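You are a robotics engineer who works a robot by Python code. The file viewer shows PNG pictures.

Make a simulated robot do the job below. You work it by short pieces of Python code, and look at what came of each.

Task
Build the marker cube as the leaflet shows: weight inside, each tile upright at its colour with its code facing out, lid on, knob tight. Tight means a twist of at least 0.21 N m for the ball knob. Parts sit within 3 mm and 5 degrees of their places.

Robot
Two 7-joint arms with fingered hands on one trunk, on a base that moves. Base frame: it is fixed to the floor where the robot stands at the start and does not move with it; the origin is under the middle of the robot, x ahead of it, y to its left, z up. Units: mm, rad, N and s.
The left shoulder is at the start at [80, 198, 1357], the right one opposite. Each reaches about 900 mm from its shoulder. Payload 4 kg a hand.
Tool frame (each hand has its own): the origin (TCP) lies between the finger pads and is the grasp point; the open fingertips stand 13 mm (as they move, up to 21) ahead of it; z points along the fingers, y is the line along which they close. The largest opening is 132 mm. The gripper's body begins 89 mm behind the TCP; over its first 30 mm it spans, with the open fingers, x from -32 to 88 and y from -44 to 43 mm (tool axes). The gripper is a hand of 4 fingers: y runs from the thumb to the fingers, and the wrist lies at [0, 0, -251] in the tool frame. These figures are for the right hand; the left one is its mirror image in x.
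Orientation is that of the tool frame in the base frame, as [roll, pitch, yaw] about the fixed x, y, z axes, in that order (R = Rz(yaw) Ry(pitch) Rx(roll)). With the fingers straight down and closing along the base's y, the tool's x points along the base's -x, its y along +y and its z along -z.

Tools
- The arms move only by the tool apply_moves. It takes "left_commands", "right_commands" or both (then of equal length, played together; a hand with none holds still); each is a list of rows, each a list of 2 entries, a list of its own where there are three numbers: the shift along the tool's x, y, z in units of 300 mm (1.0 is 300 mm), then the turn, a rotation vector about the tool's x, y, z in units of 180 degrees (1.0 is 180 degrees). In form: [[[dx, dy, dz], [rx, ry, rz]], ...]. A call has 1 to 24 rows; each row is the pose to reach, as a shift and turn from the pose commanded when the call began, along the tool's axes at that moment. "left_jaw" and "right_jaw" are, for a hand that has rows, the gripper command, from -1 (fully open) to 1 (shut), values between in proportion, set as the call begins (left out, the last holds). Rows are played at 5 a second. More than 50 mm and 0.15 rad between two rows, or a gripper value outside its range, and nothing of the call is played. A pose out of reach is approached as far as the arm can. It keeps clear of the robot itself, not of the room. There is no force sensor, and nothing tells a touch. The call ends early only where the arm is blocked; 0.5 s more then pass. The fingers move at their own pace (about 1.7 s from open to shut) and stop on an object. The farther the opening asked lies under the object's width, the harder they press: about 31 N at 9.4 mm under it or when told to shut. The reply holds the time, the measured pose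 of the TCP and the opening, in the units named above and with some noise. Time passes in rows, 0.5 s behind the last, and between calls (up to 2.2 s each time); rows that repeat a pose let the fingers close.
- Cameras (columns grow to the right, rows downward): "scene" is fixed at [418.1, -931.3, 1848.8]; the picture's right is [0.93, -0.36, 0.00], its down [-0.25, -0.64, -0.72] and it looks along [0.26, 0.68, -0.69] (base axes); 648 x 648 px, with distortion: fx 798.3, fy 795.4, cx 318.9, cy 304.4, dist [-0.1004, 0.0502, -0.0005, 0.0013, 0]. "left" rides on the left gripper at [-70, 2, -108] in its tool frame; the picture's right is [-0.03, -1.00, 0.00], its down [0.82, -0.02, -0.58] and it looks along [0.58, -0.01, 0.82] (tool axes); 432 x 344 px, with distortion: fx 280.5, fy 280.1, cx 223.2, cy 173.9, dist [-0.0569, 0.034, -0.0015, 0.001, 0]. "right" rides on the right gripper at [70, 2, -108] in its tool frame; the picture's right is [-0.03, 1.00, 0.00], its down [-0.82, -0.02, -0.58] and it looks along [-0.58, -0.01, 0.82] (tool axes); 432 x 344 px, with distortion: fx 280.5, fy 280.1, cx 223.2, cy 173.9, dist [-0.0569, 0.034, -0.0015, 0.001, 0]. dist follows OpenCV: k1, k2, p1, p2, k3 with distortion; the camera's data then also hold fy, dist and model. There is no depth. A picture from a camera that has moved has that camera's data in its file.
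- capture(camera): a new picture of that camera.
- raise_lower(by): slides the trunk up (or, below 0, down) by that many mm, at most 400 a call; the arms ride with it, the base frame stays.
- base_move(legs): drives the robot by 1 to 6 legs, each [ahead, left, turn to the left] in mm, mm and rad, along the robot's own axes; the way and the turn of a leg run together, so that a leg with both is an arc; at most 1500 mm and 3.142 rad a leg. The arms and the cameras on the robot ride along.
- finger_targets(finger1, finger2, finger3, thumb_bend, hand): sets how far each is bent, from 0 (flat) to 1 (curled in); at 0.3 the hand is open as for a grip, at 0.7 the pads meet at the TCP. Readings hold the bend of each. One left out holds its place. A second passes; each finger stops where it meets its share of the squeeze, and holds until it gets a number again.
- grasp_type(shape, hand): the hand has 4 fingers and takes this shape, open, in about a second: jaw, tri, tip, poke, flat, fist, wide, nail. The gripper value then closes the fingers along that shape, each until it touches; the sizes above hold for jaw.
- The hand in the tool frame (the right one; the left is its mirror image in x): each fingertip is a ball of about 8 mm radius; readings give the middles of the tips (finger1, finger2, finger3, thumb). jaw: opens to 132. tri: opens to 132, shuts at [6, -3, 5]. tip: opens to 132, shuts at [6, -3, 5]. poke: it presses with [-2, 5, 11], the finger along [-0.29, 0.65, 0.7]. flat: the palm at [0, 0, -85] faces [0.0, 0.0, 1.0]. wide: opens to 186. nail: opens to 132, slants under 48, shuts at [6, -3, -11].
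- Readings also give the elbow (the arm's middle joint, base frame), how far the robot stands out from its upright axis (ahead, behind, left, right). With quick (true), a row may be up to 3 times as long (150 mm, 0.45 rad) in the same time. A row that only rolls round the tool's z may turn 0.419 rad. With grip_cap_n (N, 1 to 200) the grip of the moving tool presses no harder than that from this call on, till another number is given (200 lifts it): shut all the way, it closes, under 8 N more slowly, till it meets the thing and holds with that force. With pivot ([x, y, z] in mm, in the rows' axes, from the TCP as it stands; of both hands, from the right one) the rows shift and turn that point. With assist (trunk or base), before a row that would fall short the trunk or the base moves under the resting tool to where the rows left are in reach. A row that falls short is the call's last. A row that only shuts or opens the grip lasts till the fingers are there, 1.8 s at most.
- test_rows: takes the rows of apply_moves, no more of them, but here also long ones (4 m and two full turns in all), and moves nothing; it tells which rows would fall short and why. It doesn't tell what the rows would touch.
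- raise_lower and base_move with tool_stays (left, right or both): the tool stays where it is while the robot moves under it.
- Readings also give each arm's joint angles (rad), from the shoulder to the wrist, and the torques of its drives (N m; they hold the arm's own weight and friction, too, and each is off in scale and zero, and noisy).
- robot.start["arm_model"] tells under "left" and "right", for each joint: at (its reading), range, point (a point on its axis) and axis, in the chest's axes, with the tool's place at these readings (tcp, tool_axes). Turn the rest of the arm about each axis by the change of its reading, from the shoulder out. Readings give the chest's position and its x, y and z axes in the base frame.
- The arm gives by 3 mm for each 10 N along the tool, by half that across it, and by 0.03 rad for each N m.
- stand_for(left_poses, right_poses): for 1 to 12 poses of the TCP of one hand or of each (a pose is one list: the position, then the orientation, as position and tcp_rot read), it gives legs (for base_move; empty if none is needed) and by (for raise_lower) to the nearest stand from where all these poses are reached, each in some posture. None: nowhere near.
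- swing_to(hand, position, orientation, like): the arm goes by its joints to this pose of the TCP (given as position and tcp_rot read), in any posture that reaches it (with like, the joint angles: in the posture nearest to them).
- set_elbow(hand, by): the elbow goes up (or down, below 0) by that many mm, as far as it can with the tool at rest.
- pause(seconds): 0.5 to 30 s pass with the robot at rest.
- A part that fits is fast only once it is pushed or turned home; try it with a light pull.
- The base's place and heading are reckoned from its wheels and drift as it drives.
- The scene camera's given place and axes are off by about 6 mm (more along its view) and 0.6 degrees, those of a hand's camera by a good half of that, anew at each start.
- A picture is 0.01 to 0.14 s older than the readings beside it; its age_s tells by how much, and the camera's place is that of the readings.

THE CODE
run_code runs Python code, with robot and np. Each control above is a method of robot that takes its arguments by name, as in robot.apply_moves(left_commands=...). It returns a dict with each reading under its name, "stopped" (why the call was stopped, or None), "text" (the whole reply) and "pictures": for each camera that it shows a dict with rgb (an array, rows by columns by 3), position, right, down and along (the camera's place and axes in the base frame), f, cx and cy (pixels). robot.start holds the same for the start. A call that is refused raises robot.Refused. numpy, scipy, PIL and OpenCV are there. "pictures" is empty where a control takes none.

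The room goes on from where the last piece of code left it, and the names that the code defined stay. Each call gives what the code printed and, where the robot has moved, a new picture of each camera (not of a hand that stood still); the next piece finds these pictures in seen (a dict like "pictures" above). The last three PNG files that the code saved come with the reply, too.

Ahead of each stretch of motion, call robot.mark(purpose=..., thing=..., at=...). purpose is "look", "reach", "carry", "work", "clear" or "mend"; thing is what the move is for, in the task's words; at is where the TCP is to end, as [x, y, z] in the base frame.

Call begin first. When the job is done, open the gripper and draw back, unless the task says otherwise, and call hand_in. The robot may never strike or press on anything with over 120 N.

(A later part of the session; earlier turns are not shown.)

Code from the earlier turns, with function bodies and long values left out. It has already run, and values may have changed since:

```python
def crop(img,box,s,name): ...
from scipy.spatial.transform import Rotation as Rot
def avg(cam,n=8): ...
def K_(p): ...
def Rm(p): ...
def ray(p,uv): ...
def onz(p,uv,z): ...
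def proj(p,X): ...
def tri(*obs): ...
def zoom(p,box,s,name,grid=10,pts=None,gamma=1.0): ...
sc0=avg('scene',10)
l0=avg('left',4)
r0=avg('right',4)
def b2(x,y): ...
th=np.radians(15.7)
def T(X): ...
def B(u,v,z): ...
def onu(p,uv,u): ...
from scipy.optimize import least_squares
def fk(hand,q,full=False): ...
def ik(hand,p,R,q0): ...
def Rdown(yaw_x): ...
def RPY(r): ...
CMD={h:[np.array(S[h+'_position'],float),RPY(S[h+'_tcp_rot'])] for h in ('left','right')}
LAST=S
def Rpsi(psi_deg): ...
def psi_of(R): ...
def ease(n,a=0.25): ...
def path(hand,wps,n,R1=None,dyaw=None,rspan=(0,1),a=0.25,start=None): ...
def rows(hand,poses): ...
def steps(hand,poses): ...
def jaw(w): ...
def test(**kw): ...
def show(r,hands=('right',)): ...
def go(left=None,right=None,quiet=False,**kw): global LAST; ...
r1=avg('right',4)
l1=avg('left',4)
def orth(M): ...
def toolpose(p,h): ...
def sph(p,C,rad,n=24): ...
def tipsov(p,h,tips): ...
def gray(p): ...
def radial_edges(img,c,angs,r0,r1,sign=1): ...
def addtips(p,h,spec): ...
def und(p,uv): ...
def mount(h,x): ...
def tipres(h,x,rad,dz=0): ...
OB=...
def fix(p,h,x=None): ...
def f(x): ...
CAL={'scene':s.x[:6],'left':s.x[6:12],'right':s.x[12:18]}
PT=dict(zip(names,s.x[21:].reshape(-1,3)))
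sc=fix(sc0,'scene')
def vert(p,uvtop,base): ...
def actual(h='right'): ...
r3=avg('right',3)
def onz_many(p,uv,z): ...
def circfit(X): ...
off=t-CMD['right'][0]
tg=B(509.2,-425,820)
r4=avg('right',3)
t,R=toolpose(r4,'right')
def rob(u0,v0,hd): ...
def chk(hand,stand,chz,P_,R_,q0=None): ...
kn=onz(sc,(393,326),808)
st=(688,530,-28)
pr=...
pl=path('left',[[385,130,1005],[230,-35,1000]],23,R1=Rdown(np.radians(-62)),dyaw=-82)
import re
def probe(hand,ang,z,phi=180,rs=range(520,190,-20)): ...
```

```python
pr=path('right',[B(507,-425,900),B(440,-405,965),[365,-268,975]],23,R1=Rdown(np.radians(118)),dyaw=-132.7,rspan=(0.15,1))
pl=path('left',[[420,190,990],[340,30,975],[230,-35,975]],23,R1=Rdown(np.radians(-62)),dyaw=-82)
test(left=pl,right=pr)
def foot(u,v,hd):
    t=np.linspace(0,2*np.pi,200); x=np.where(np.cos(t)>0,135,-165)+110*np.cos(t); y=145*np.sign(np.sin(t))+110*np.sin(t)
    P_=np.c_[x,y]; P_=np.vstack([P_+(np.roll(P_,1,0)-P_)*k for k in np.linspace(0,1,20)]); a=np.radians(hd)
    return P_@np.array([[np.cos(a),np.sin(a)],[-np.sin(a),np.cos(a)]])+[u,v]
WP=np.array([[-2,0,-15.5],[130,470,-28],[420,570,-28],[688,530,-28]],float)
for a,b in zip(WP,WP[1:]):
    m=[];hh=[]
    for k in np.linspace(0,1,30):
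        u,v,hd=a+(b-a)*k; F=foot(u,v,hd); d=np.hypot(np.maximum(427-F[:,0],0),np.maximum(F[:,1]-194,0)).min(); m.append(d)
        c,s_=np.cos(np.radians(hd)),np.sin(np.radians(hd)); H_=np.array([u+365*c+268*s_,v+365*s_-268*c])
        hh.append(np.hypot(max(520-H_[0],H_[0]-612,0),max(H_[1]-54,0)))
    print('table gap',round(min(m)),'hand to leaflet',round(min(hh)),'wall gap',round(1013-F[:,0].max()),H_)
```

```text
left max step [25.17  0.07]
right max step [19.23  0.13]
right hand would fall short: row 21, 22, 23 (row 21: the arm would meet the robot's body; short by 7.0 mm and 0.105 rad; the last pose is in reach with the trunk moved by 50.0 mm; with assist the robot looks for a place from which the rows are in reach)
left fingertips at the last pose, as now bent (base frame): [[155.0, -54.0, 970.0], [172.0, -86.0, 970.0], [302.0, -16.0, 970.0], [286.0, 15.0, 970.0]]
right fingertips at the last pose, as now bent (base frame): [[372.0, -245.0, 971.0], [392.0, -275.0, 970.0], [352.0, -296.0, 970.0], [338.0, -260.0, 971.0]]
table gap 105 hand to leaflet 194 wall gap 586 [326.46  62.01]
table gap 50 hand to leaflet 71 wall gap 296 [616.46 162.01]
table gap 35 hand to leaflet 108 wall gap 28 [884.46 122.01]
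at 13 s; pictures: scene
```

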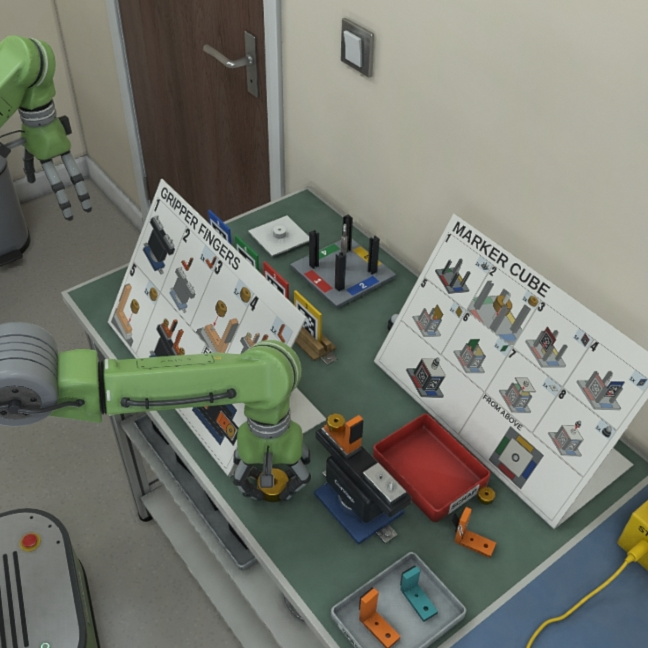

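```python
robot.mark(purpose='carry',thing='weight',at=B(902,-87,841).tolist())
def trunk(by,**kw):
    global LAST
    z0=LAST['chest position'][2]; r=robot.raise_lower(by=by,**kw); LAST=r
    for h in CMD:
        if kw.get('tool_stays') not in (h,'both'): CMD[h][0]=CMD[h][0]+[0,0,by]
    show(r,('left','right')); return r
r=trunk(65)
pr=path('right',[B(500,-424,925),B(440,-405,975),[365,-265,985]],22,R1=Rdown(np.radians(118)),dyaw=-132.7,rspan=(0.08,1))
pl=path('left',[[420,190,1055],[340,30,1040],[230,-35,1040]],22,R1=Rdown(np.radians(-62)),dyaw=-82)
test(left=pl,right=pr)
```

```text
left T [ 473.76  208.37 1076.  ] err [-0.61 -1.07  1.  ] rot err deg [-0.09 -0.09  0.02] psi 4.4 w 132.0
   q [0.398, -0.642, 1.578, 1.127, 1.297, -2.859, -0.325] tau [0.03, 5.8, 11.64, 4.65, 0.16, -0.08, 0.06]
   tips [[-17.7, 74.0, 5.2], [17.3, 74.3, 4.5], [17.3, -73.8, 5.0], [-18.0, -74.0, 5.2]] bend [0.3, 0.3, 0.3, 0.3]
right T [ 508.69 -425.32  886.4 ] err [-1.62 -0.99  0.82] rot err deg [-0.1   0.06 -0.25] psi -125.2 w 27.7
   q [0.141, 0.401, 0.613, 0.45, 2.595, 1.761, -0.344] tau [-1.55, 17.36, 11.78, 7.71, -0.4, -0.01, -0.02]
   tips [[17.4, 19.3, 4.0], [-18.5, 22.1, 4.4], [-18.0, -23.5, 4.0], [19.6, -18.8, 4.2]] bend [0.64, 0.61, 0.61, 0.62]
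t 14.1 chest [3.5, -0.9, 1420.7] base [-1.9, -0.9, 0.003] stopped None
left max step [26.32  0.07]
right max step [16.89  0.13]
every row is in reach
left fingertips at the last pose, as now bent (base frame): [[155.0, -54.0, 1035.0], [172.0, -86.0, 1035.0], [302.0, -16.0, 1035.0], [285.0, 15.0, 1035.0]]
right fingertips at the last pose, as now bent (base frame): [[372.0, -242.0, 981.0], [391.0, -272.0, 980.0], [351.0, -294.0, 980.0], [338.0, -257.0, 981.0]]
at 14 s; pictures: scene, right, left
```

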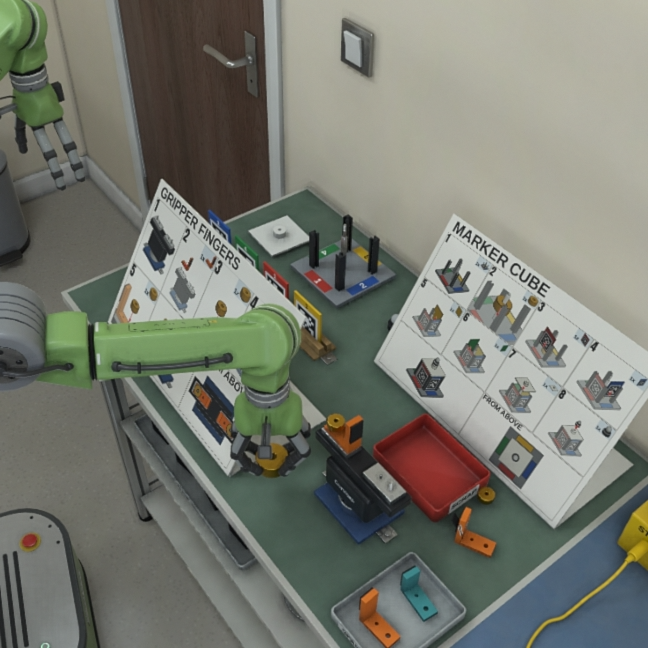

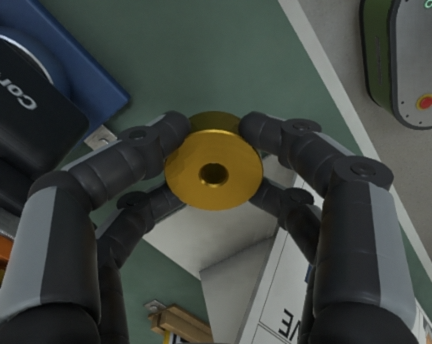

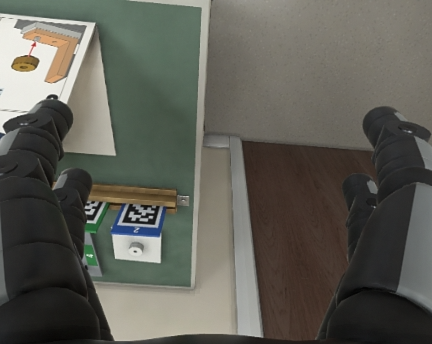

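```python
r=go(left=pl,right=pr,left_jaw=jaw(50))
r5=avg('right',2); l5=avg('left',2)
def legs_to(cur,wps):
    out=[]; x,y,a=cur
    for u,v,hd in wps:
        P_=B(u,v,0); a1=np.radians(hd)+th; d=Rot.from_rotvec([0,0,-a]).apply([P_[0]-x,P_[1]-y,0])[:2]; w=a1-a
        if abs(w)>1e-3:
            Vm=np.array([[np.sin(w),-(1-np.cos(w))],[1-np.cos(w),np.sin(w)]])/w; d=np.linalg.solve(Vm,d)
        else: w=0.
        out.append([float(d[0]),float(d[1]),float(w)]); x,y,a=P_[0],P_[1],a+w
    return out
def drive(wps):
    global LAST
    b0=LAST['robot x, y, heading']; L=legs_to(b0,wps); print(L)
    r=robot.base_move(legs=L); LAST=r; b1=r['robot x, y, heading']
    Rr=Rot.from_rotvec([0,0,b1[2]-b0[2]]).as_matrix()
    for h in CMD: CMD[h]=[Rr@(CMD[h][0]-[b0[0],b0[1],0])+[b1[0],b1[1],0],Rr@CMD[h][1]]
    show(r,('left','right')); print('base T',T([b1[0],b1[1],0]),np.degrees(b1[2]-th),r['stands out']); return r
if not r['stopped']:
    r=drive([(130,480,-28),(420,600,-28),(560,580,-28)])
```

```text
left T [ 208.46  -97.24 1040.2 ] err [-3.48 -1.31  0.2 ] rot err deg [-0.3   0.07  0.06] psi -77.6 w 50.0
   q [-1.011, -0.937, 1.48, 1.461, 1.122, -2.669, -0.518] tau [0.03, 2.76, 10.16, 5.03, 0.08, 0.01, 0.02]
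   tips [[-17.8, 33.1, 5.1], [17.8, 33.2, 5.4], [18.1, -32.9, 5.1], [-18.7, -33.2, 5.4]] bend [0.55, 0.55, 0.55, 0.55]
right T [ 278.13 -355.32  984.8 ] err [-1.55 -1.44 -0.2 ] rot err deg [0.13 0.24 0.26] psi 102.6 w 27.6
   q [0.239, -0.684, 1.108, 1.541, 2.091, 2.583, 1.361] tau [-1.63, 6.11, 9.13, 7.4, -0.31, -0.03, 0.03]
   tips [[17.8, 17.9, 3.5], [-18.5, 23.4, 4.9], [-18.0, -23.5, 4.0], [18.9, -18.5, 3.1]] bend [0.64, 0.62, 0.61, 0.62]
t 19.7 chest [2.2, -0.5, 1420.5] base [-1.9, -0.9, 0.003] stopped None
[[-55.55885073165137, 496.0614864477198, -0.21767549799530256], [199.71821439478188, 242.10046435097954, 0.0], [133.0020942559676, 48.06706693284621, 0.0]]
left T [ 733.25  407.59 1041.3 ] err [-2.84  1.78  1.3 ] rot err deg [0.01 0.21 0.41] psi -91.4 w 50.1
   q [-1.012, -0.939, 1.487, 1.454, 1.126, -2.672, -0.515] tau [-0.26, 2.6, 10.35, 5.17, 0.01, 0.1, 0.05]
   tips [[-17.8, 33.1, 5.1], [17.8, 33.2, 5.4], [18.1, -32.9, 5.1], [-18.7, -33.2, 5.4]] bend [0.55, 0.55, 0.55, 0.55]
right T [739.62 141.64 983.2 ] err [ 0.67  2.51 -1.8 ] rot err deg [0.06 0.23 0.6 ] psi 88.8 w 27.6
   q [0.237, -0.686, 1.107, 1.545, 2.093, 2.581, 1.363] tau [-1.15, 5.84, 9.46, 7.47, -0.26, -0.08, -0.02]
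   tips [[17.8, 17.9, 3.5], [-18.5, 23.4, 4.9], [-17.1, -23.3, 5.1], [18.9, -18.5, 3.1]] bend [0.64, 0.62, 0.61, 0.62]
t 27.0 chest [385.2, 679.9, 1420.7] base [382.2, 679.4, -0.243] stopped None
base T [551.79 550.63   0.  ] -29.622874421679 [432.0, 275.0, 398.0, 320.0]
at 27 s; pictures: scene, right, left
```

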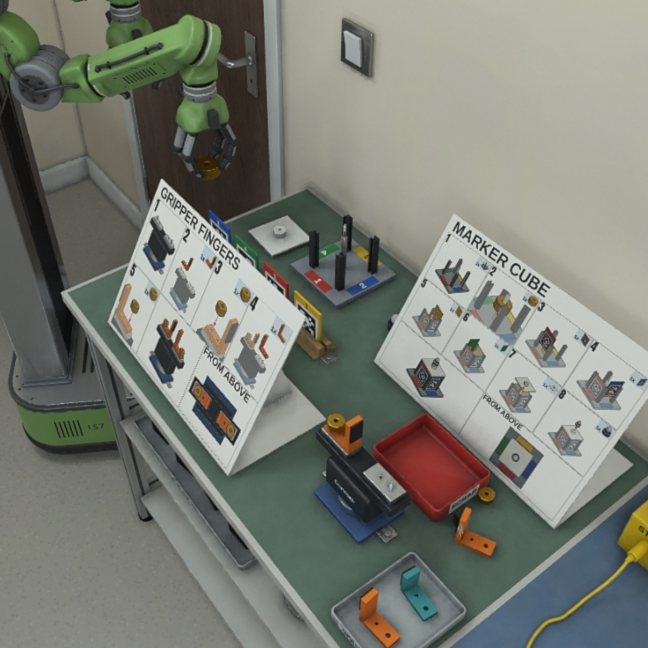

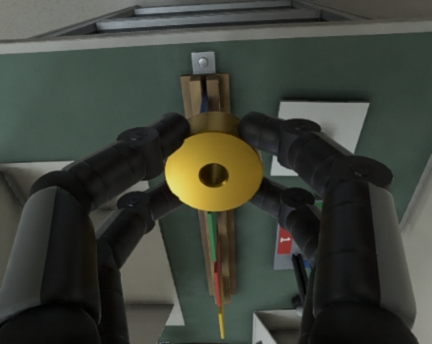

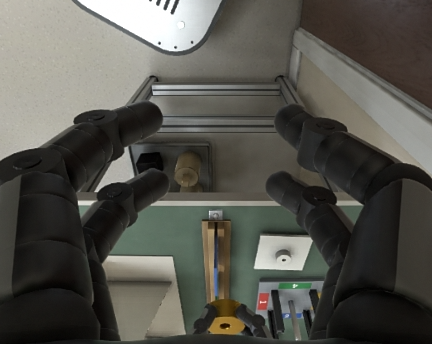

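```python
r6=avg('right',3); l6=avg('left',3); f6=fix(r6,'right'); g6=fix(l6,'left')
print('lid hole',T(onz(g6,(283,258),824)),T(PT['lidhole']))
print('clamp',T(onz(g6,(215.5,214),803)),T(onz(f6,(203.5,61.5),803)),'before',T(onz(fix(l1,'left'),(178,226.5),803)))
print('table edge',[T(onz(g6,uv,800)) for uv in [(85,200.5),(355,201)]],[T(onz(f6,uv,800)) for uv in [(0,43),(430,21)]], 'before',[T(onz(fix(l1,'left'),uv,800)) for uv in [(207,20),(193,310)]])
print('base corner',[T(onz(g6,uv,255)) for uv in [(80,5),(150,48),(180,55),(205,42),(226,0)]])
print('legs',[T(onz(g6,uv,0)) for uv in [(153,77),(281,77)]],'stretcher',T(onz(g6,(215,83),130)),'skirt',T(onz(g6,(293,45),0)))
zoom(l6,(0,0,432,344),3,'a.png',20);zoom(r6,(0,0,432,344),3,'b.png',20)
```

```text
lid hole [845.45  58.18 824.  ] [862.1   74.83 824.2 ]
clamp [722.91 148.83 803.  ] [725.99 148.68 803.  ] before [737.09 165.44 803.  ]
table edge [array([505.79, 175.28, 800.  ]), array([955.35, 174.5 , 800.  ])] [array([527.04, 175.94, 800.  ]), array([942.51, 175.67, 800.  ])] before [array([438.3, 191.7, 800. ]), array([999.9 , 198.73, 800.  ])]
base corner [array([337.39, 420.51, 255.  ]), array([517.33, 307.02, 255.  ]), array([605.79, 286.53, 255.  ]), array([682.77, 323.02, 255.  ]), array([743.93, 430.69, 255.  ])]
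legs [array([452.21, 147.61,   0.  ]), array([972.3 , 147.72,   0.  ])] stretcher [707.45 162.44 130.  ] skirt [1004.25  269.67    0.  ]
at 27 s; pictures: a.png, b.png
```

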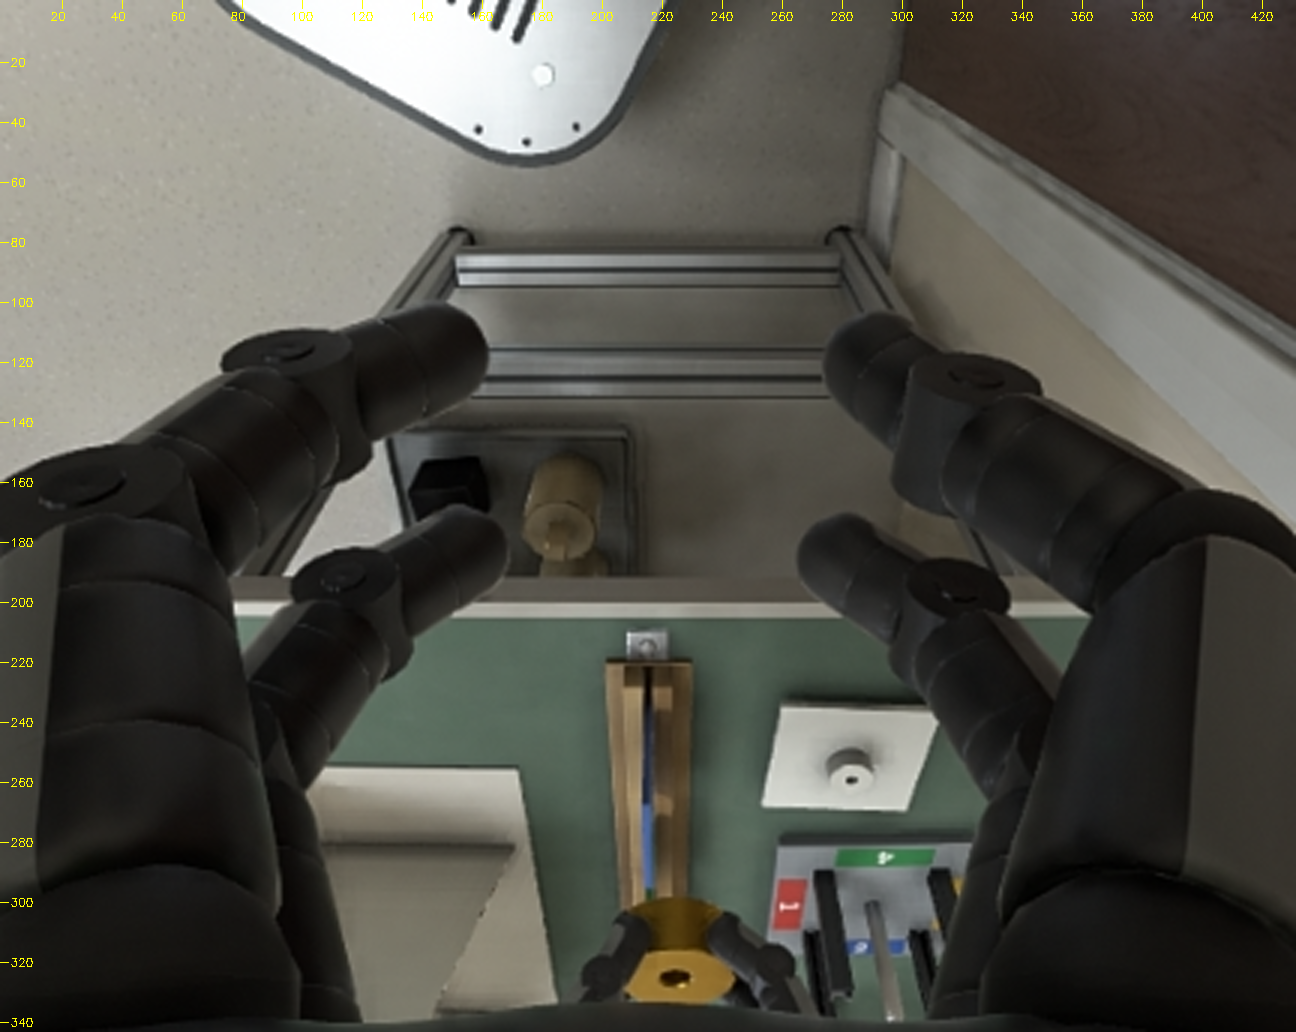

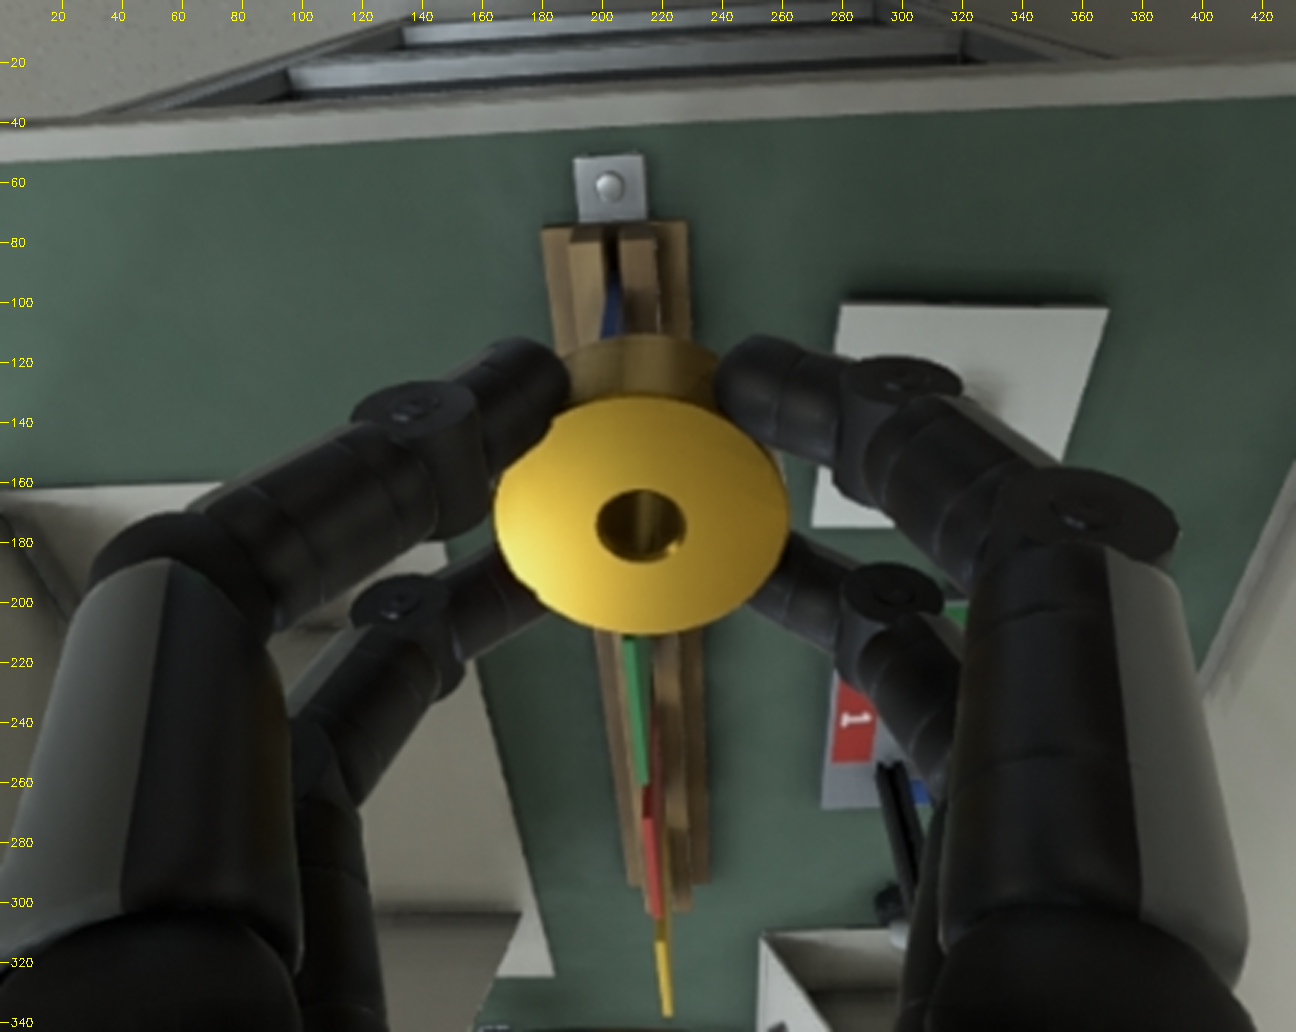

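```python
r=drive([(674,502,np.degrees(LAST['robot x, y, heading'][2]-th))])
r7=avg('right',4); l7=avg('left',4); sc7=avg('scene',4); rd7=r
zoom(l7,(0,0,432,344),3,'a.png',20);zoom(r7,(0,0,432,344),3,'b.png',20)
```

```text
[[130.27662839588785, 18.13534957016939, 0.0]]
left T [ 852.34  360.09 1041.  ] err [-5.62  1.54  1.  ] rot err deg [0.03 0.1  0.41] psi -91.4 w 50.1
   q [-1.012, -0.958, 1.52, 1.438, 1.119, -2.663, -0.522] tau [-0.27, 2.61, 10.41, 5.27, 0.01, 0.11, 0.06]
   tips [[-17.8, 33.1, 5.1], [17.8, 33.2, 5.4], [18.1, -32.9, 5.1], [-18.7, -33.2, 5.4]] bend [0.55, 0.55, 0.55, 0.55]
right T [858.3   91.56 983.9 ] err [-2.26 -0.31 -1.1 ] rot err deg [0.14 0.13 0.43] psi 88.6 w 27.7
   q [0.237, -0.668, 1.084, 1.567, 2.056, 2.625, 1.326] tau [-0.98, 5.95, 9.28, 7.7, -0.26, -0.07, -0.02]
   tips [[17.8, 17.9, 3.5], [-18.5, 23.4, 4.9], [-18.3, -23.4, 4.3], [18.9, -18.5, 3.1]] bend [0.64, 0.61, 0.61, 0.63]
t 29.9 chest [513.8, 667.2, 1417.3] base [512.4, 667.1, -0.244] stopped None
base T [673.8  503.56   0.  ] -29.68017020119209 [432.0, 275.0, 399.0, 320.0]
at 30 s; pictures: scene, right, left, a.png, b.png
```

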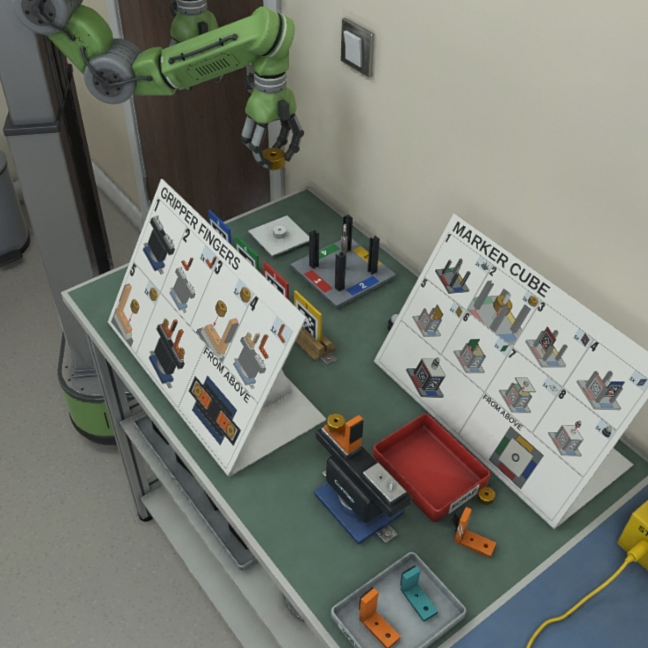

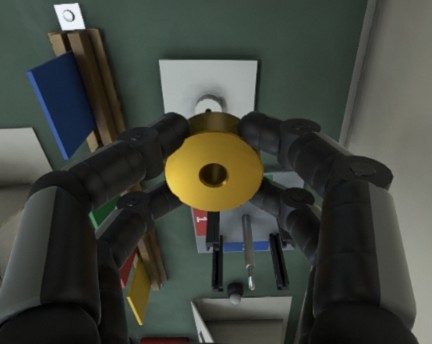

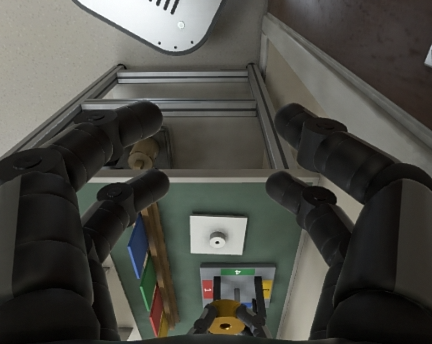

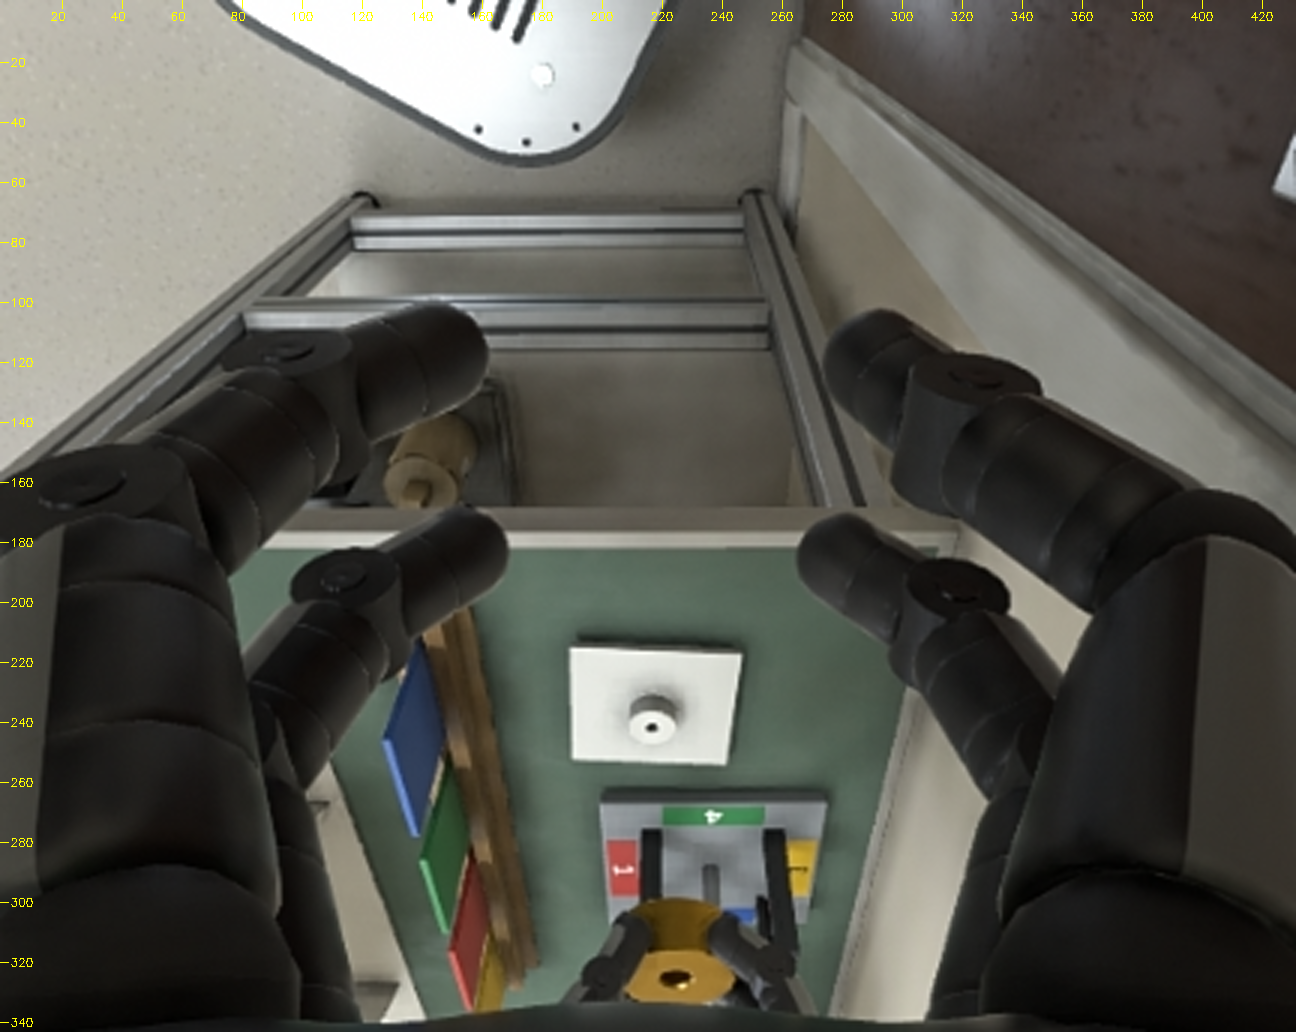

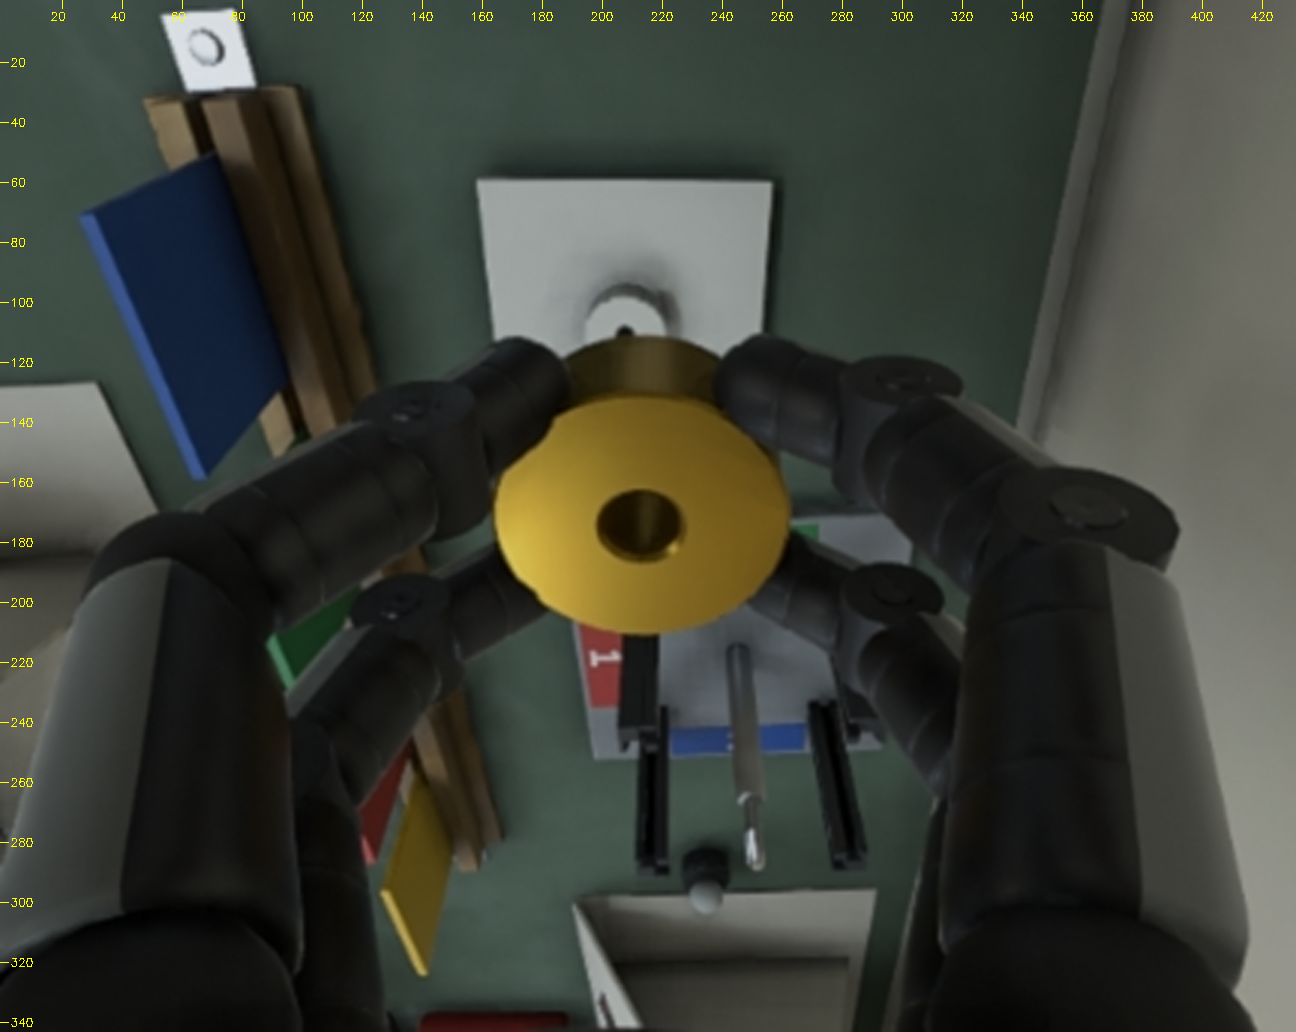

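```python
zoom(r7,(180,195,310,315),9,'a.png',10,gamma=.6)
zoom(l7,(115,200,295,340),7,'b.png',10,gamma=.7)
zoom(sc0,(280,205,405,335),9,'c.png',10,gamma=.6)
```

```text
at 30 s; pictures: a.png, b.png, c.png
```

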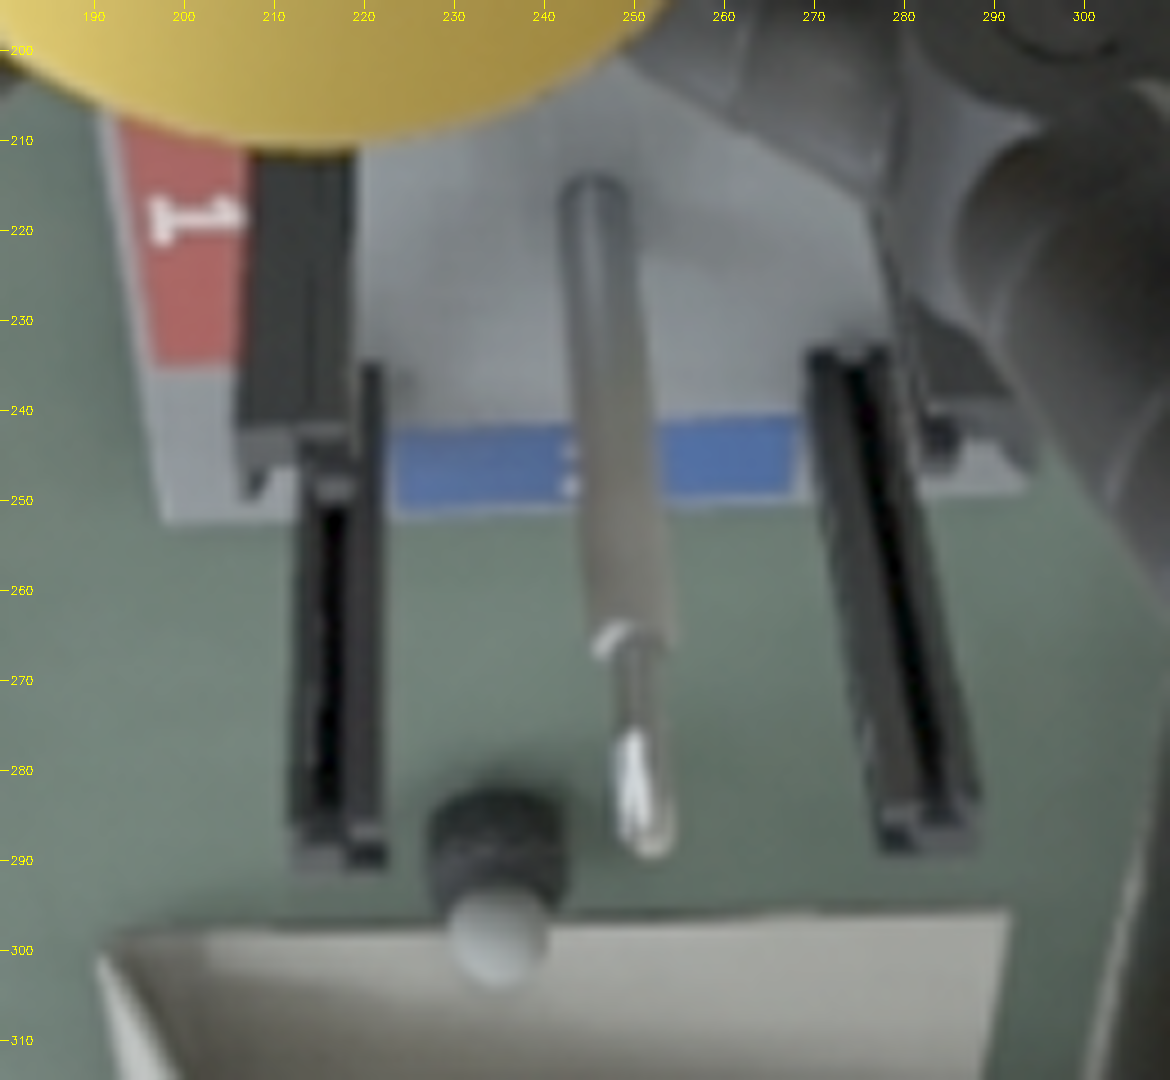

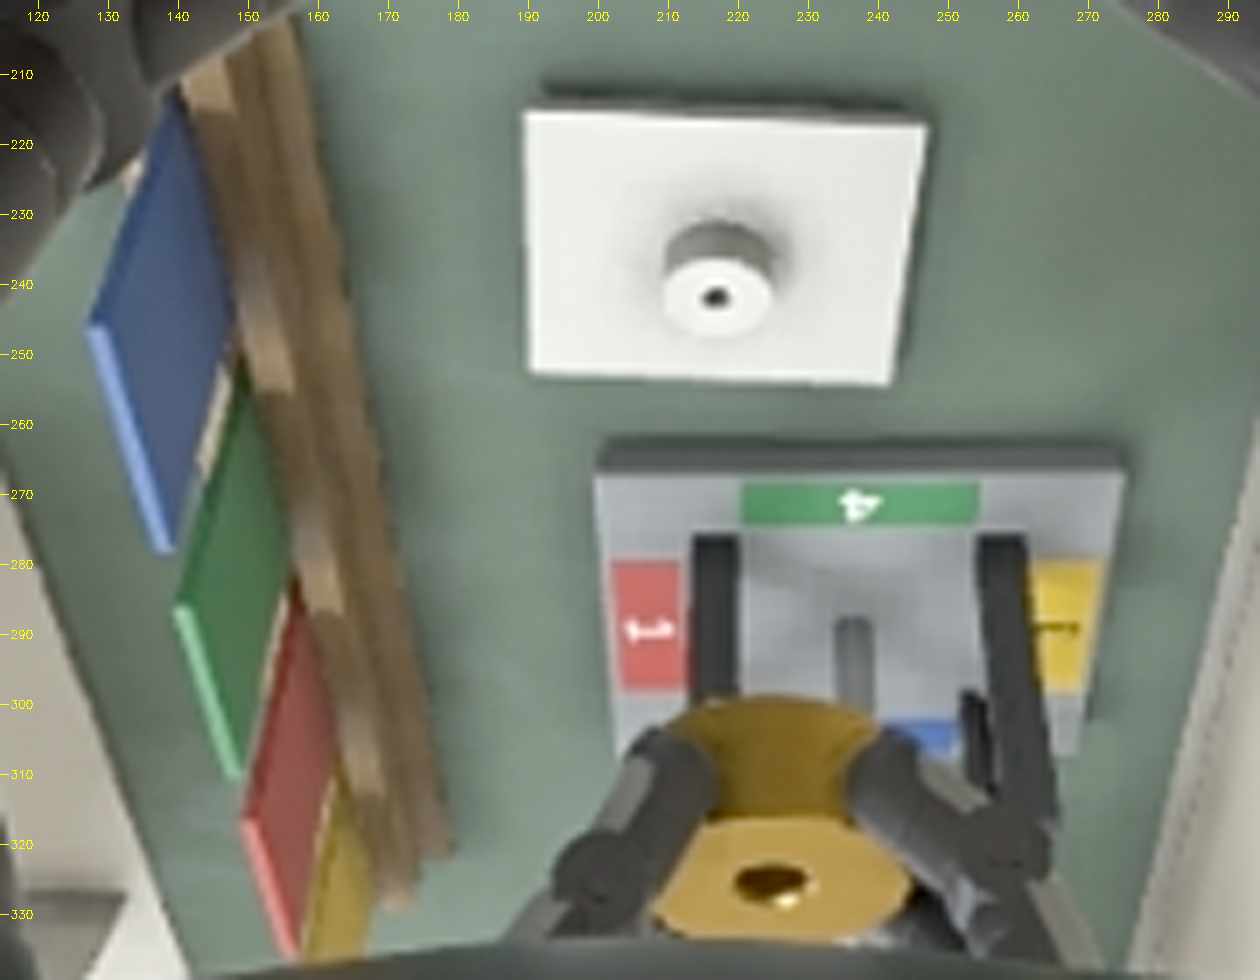

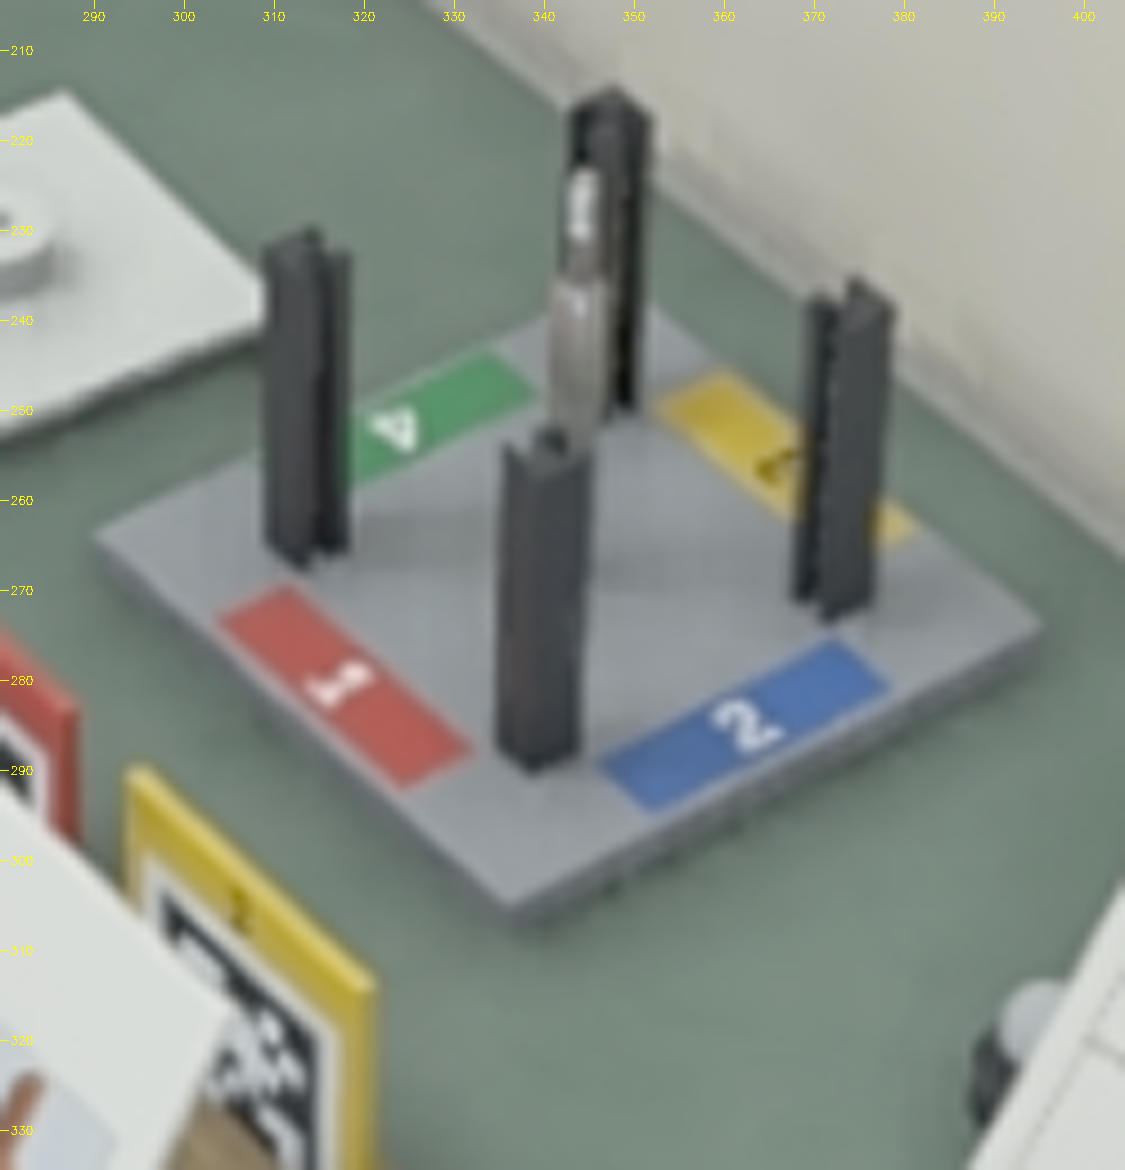

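```python
PICS={'sc':(sc0,'scene',0),'l0':(l0,'left',0),'l1':(l1,'left',0),'r0':(r0,'right',0),'r1':(r1,'right',0),'r3':(r3,'right',0),'r7':(r7,'right',2),'l7':(l7,'left',2)}
# model parameters: name -> [value, prior sigma or None]
PAR=dict(cu=[888,None],cv=[-104,None],cyaw=[0,None],zp=[809,None],a=[73.5,None],p0=[50,None],p1=[70,None],pl=[35,None],zrod=[922,None],zsh=[894,None],
         lu=[847,None],lv=[58,None],lyaw=[0,None],la=[48,None],zl=[809,None],zlh=[824,None],
         ru=[727,None],ryaw=[0,None],zt=[890,None],tw=[38,None],vb=[84,None],vg=[-10,None],vr=[-104,None],vy=[-198,None])
def rz(deg): return Rot.from_rotvec([0,0,np.radians(deg)]).as_matrix()
def cubept(m,x,y,z): return B(m['cu'],m['cv'],0)+rz(np.degrees(th)+m['cyaw'])@[x,y,z]
def lidpt(m,x,y,z): return B(m['lu'],m['lv'],0)+rz(np.degrees(th)+m['lyaw'])@[x,y,z]
def rackpt(m,v,z,du=0): return B(m['ru'],0,0)+rz(np.degrees(th)+m['ryaw'])@[du,v,z]
MOB=[]  # (picture, expression, uv, sigma)
def add(pic,ex,uv,sig=0.5): MOB.append((pic,compile(ex,'e','eval'),np.array(uv,float),sig,ex))
def addc(pic,lst,sig=0.5):
    for ex,uv in lst: add(pic,'C('+ex+')',uv,sig)
addc('sc',[('-a,a,zp',(289.6,264.2)),('-a,-a,zp',(336.3,305.2)),('a,-a,zp',(395.6,273.7)),('-p1,pl,zp',(303.5,273.3)),('-p0,pl,zp',(311.6,269.2)),('-p0,-pl,zp',(332.3,287.6)),('-p1,-pl,zp',(324.6,292.4)),
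 ('-pl,-p0,zp',(345.7,289.6)),('-pl,-p1,zp',(352,295)),('pl,-p0,zp',(372.3,275.4)),('pl,-p1,zp',(378.6,280.7)),('p0,pl,zp',(352,249.7)),('p1,pl,zp',(360,245.6)),('p1,-pl,zp',(381.5,262.9)),('pl,p1,zp',(333.7,243.3)),('pl,p0,zp',(339.5,248.4)),('0,0,zrod',(344.3,224.3)),('0,0,zsh',(343.8,236))])
addc('r7',[('-a,-a,zp',(197.6,252.6)),('a,-a,zp',(293.5,249)),('-p1,-pl,zp',(196.6,235.3)),('-pl,-p1,zp',(223.8,251)),('-pl,-p0,zp',(223.4,242)),('pl,-p1,zp',(267.8,249.2)),('pl,-p0,zp',(268.2,240.3)),('0,0,zrod',(251.3,287.2)),('0,0,zsh',(249.9,266.3)),('0,0,zp',(245.6,216.5))])
addc('l7',[('-a,a,zp',(199.3,266.9)),('a,a,zp',(275.4,266.6)),('a,-a,zp',(268,307.3)),('-pl,p1,zp',(220.4,268.4)),('pl,p1,zp',(254.5,268.3)),('-pl,p0,zp',(220.6,274.4)),('pl,p0,zp',(254.1,274.3)),('-p1,pl,zp',(201.9,279.5)),('-p0,pl,zp',(211.9,279.5)),('-p1,-pl,zp',(203.4,298)),('p1,pl,zp',(272,279.4)),('p1,-pl,zp',(268.8,298))])
for pic,l in {'l7':[('-la,la,zl',(189.3,215.2)),('la,la,zl',(247.2,217.2)),('la,-la,zl',(241.7,254.3)),('-la,-la,zl',(190.2,252.6)),('0,0,zlh',(216.8,241.9))],
 'r7':[('-la,la,zl',(158,58.8)),('la,la,zl',(256.8,59.6))],'sc':[('-la,la,zl',(247.7,230.3)),('la,la,zl',(286.8,214.4)),('-la,-la,zl',(271.7,255.2)),('0,0,zlh',(279,229))],
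 'l1':[('0,0,zlh',(126.1,279.4)),('la,la,zl',(154.5,290)),('la,-la,zl',(104.6,285.3))]}.items():
    for ex,uv in l: add(pic,'L('+ex+')',uv)
for pic,l in {'l7':[('vb+tw',(128.2,245.7)),('vb-tw',(138.5,278.4)),('vg+tw',(140.5,286)),('vg-tw',(147.8,310.5)),('vr+tw',(150,316.2))],
 'r7':[('vb+tw',(28,70.5)),('vb-tw',(65.8,158.6)),('vr-tw',(122.4,286.6)),('vy+tw',(127.6,296.4)),('vy-tw',(140.4,324.2))],
 'sc':[('vb+tw',(208.5,209.6)),('vb-tw',(229.6,228.6)),('vg+tw',(235.3,235.4)),('vg-tw',(258,255.3)),('vr+tw',(263.7,261)),('vr-tw',(288,283)),('vy+tw',(294.6,289.7)),('vy-tw',(321,313.5))],
 'l1':[('vb+tw',(151.3,271.4)),('vb-tw',(95.2,268.3))]}.items():
    for ex,uv in l: add(pic,'K('+ex+',zt)',uv,0.8)
FOB={k:dict(v) for k,v in OB.items() if k not in('lidhole','lidfar','blueL','blueR')}
FOB['foot']['r3']=(126.8,268.8)
FOB['ball']={'sc':(395.6,318.3),'r7':(234.8,298.5)}; FOB['Mbl']={'sc':(374,361),'r7':(190.3,300.5)}; FOB['clampL']={'l1':(178,226.5),'r7':(68,15)}
FOB['tabFL']['l7']=(312.3,181.7)
EP=np.array([-14.,-17.,-10.]); DP={}; FP={}; TIPP=np.array([8.2,0.3])
def pj(pos,M,p,X):
    c=(X-pos)@M.T; x=c[:,0]/c[:,2]; y=c[:,1]/c[:,2]; k1,k2,p1,p2,_=p['dist']; r2=x*x+y*y; g=1+k1*r2+k2*r2*r2
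    return np.c_[p['f']*(x*g+2*p1*x*y+p2*(r2+2*x*x))+p['cx'],p['fy']*(y*g+p1*(r2+2*y*y)+2*p2*x*y)+p['cy']]
PIV=B(850,0,0)
def campose(k,cal,ep,dp):
    p,h,e=PICS[k]
    if h=='scene': M=orth(Rm(p))@Rot.from_rotvec(cal[h][3:]/1000).as_matrix().T; pos=np.array(p['position'])+cal[h][:3]
    else:
        t,R=toolpose(p,h); t=t+dp[:3]; R=Rot.from_rotvec(dp[3:]/1000).as_matrix()@R; tm,Mm=mount(h,cal[h]); pos=t+R@tm; M=Mm@R.T
    if e==0:
        Rr=Rot.from_rotvec([0,0,ep[2]/1000]).as_matrix(); pos=Rr@(pos-PIV)+PIV+B(ep[0],ep[1],0); M=M@Rr.T
    return pos,M
def cam(k):
    pos,M=campose(k,CAL,EP,DP.get(k,np.zeros(6))); q=dict(PICS[k][0]); q['position']=pos; q['right'],q['down'],q['along']=M; return q
def env(m): return dict(m,C=lambda x,y,z:cubept(m,x,y,z),L=lambda x,y,z:lidpt(m,x,y,z),K=lambda v,z,du=0:rackpt(m,v,z,du),np=np,B=B,rz=rz,TH=np.degrees(th))
SIGP=0.6; SIGR=1.0
def ba(verbose=True):
    global CAL,EP,DP,FP,TIPP,M_
    pn=list(PAR); hk=[k for k in PICS if PICS[k][1]!='scene']; fn=list(FOB)
    for n in fn:
        if n not in FP: FP[n]=tri(*[(cam(k),uv) for k,uv in FOB[n].items()])[0]
    x0=np.r_[CAL['scene'],CAL['left'],CAL['right'],EP,TIPP,[PAR[n][0] for n in pn],np.concatenate([DP.get(k,np.zeros(6)) for k in hk]),np.concatenate([FP[n] for n in fn])]
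    i1=23+len(pn); i2=i1+6*len(hk)
    def un(x): return {'scene':x[:6],'left':x[6:12],'right':x[12:18]},x[18:21],x[21:23],dict(zip(pn,x[23:i1])),dict(zip(hk,x[i1:i2].reshape(-1,6))),dict(zip(fn,x[i2:].reshape(-1,3)))
    def obs(x):
        cal,ep,tp,m,dp,fp=un(x); E=env(m); out={}
        Rc=rz(np.degrees(th)+m['cyaw']); c0=B(m['cu'],m['cv'],0); E['C']=lambda x,y,z:c0+Rc@np.array([x,y,z])
        for k in PICS:
            l=[(eval(c,E),uv,sg,ex) for pic,c,uv,sg,ex in MOB if pic==k]+[(fp[n],np.array(FOB[n][k]),0.6,n) for n in fn if k in FOB[n]]
            if not l: continue
            pos,M=campose(k,cal,ep,dp.get(k)); d=pj(pos,M,PICS[k][0],np.array([a[0] for a in l]))-np.array([a[1] for a in l]); out[k]=(d,np.array([a[2] for a in l]),[a[3] for a in l])
        return out
    def f(x):
        cal,ep,tp,m,dp,fp=un(x); o=obs(x)
        return np.r_[np.concatenate([(d/sg[:,None]).ravel() for d,sg,_ in o.values()]),x[:3]/6,x[3:6]/8,x[6:9]/3,x[9:12]/5,x[12:15]/3,x[15:18]/5,
          tipres('right',cal['right'],*tp)/1.2,tipres('left',cal['left'],*tp)/1.2,tp[1],(x[i1:i2].reshape(-1,6)/([SIGP]*3+[SIGR]*3)).ravel(),
          [(m[n]-PAR[n][2])/PAR[n][1] for n in pn if PAR[n][1]],(fp['tabFL'][2]-fp['tabNL'][2])/.3,(fp['foot'][2]-2-fp['tabNL'][2])/1]
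    s=least_squares(f,x0,loss='soft_l1',f_scale=2,max_nfev=25)
    CAL,EP,TIPP,M_,DP,FP=un(s.x); sd=np.sqrt(np.diag(np.linalg.pinv(s.jac.T@s.jac)))
    for n in pn: PAR[n][0]=M_[n]
    if verbose:
        print('cal',CAL,'sd right',sd[12:18],'ep',EP,'tip',TIPP)
        print({n:(round(float(M_[n]),2),round(float(sd[23+i]),2)) for i,n in enumerate(pn)})
        for k,(d,sg,nm) in obs(s.x).items():
            print(k,'rms',np.sqrt((d**2).mean()).round(2),'dp',DP.get(k),[(n,np.round(e,1).tolist()) for n,e in zip(nm,d) if np.abs(e).max()>1.2])
import time; t0=time.time(); ba(); print(time.time()-t0)
for n in ('ball','Mbl','tabFL','clampL'): print(n,T(FP[n]))
```

```text
cal {'scene': array([ 0.57, -0.87,  2.68, -6.51, -9.37,  6.49]), 'left': array([ 0.15, -2.09, -0.87,  3.92, -3.74, -0.05]), 'right': array([ 5.72,  4.09, -2.51, -1.73, -1.51, -0.38])} sd right [0.43 0.4  1.14 1.98 2.11 1.63] ep [-18.65 -18.17 -12.  ] tip [8.28 0.44]
{'cu': (883.22, 0.73), 'cv': (-106.92, 0.94), 'cyaw': (0.22, 0.19), 'zp': (810.13, 1.44), 'a': (74.59, 0.32), 'p0': (51.43, 0.39), 'p1': (71.64, 0.32), 'pl': (33.76, 0.23), 'zrod': (920.1, 1.4), 'zsh': (892.77, 1.45), 'lu': (844.48, 0.65), 'lv': (56.06, 0.79), 'lyaw': (-3.23, 0.26), 'la': (48.21, 0.25), 'zl': (809.25, 1.51), 'zlh': (823.05, 1.56), 'ru': (721.23, 0.74), 'ryaw': (-0.0, 0.18), 'zt': (888.61, 1.34), 'tw': (37.96, 0.33), 'vb': (83.9, 0.84), 'vg': (-15.1, 1.47), 'vr': (-110.85, 1.42), 'vy': (-209.1, 1.5)}
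sc rms 0.28 dp None []
l0 rms 0.18 dp [-0.22 -0.2   0.06 -0.17  0.28 -0.02] []
l1 rms 0.21 dp [ 0.16 -0.06  0.24 -0.01 -0.24 -0.09] []
r0 rms 0.23 dp [ 0.17  0.53  0.23  0.27 -0.16  0.42] []
r1 rms 0.17 dp [ 0.12 -0.51 -0.29 -0.16 -0.14 -0.43] []
r3 rms 0.22 dp [-0.24  0.25  0.03  0.04  0.02  0.15] []
r7 rms 0.22 dp [-0.13 -0.27  0.08 -0.09  0.13  0.16] []
l7 rms 0.23 dp [ 0.13  0.27 -0.41  0.62  0.01 -0.01] []
5.5125203132629395
ball [ 863.43 -287.57  826.35]
Mbl [ 778.42 -329.83  803.44]
tabFL [995.97 166.58 797.57]
clampL [720.61 148.78 801.83]
at 30 s; pictures: none, as the robot has not moved
```

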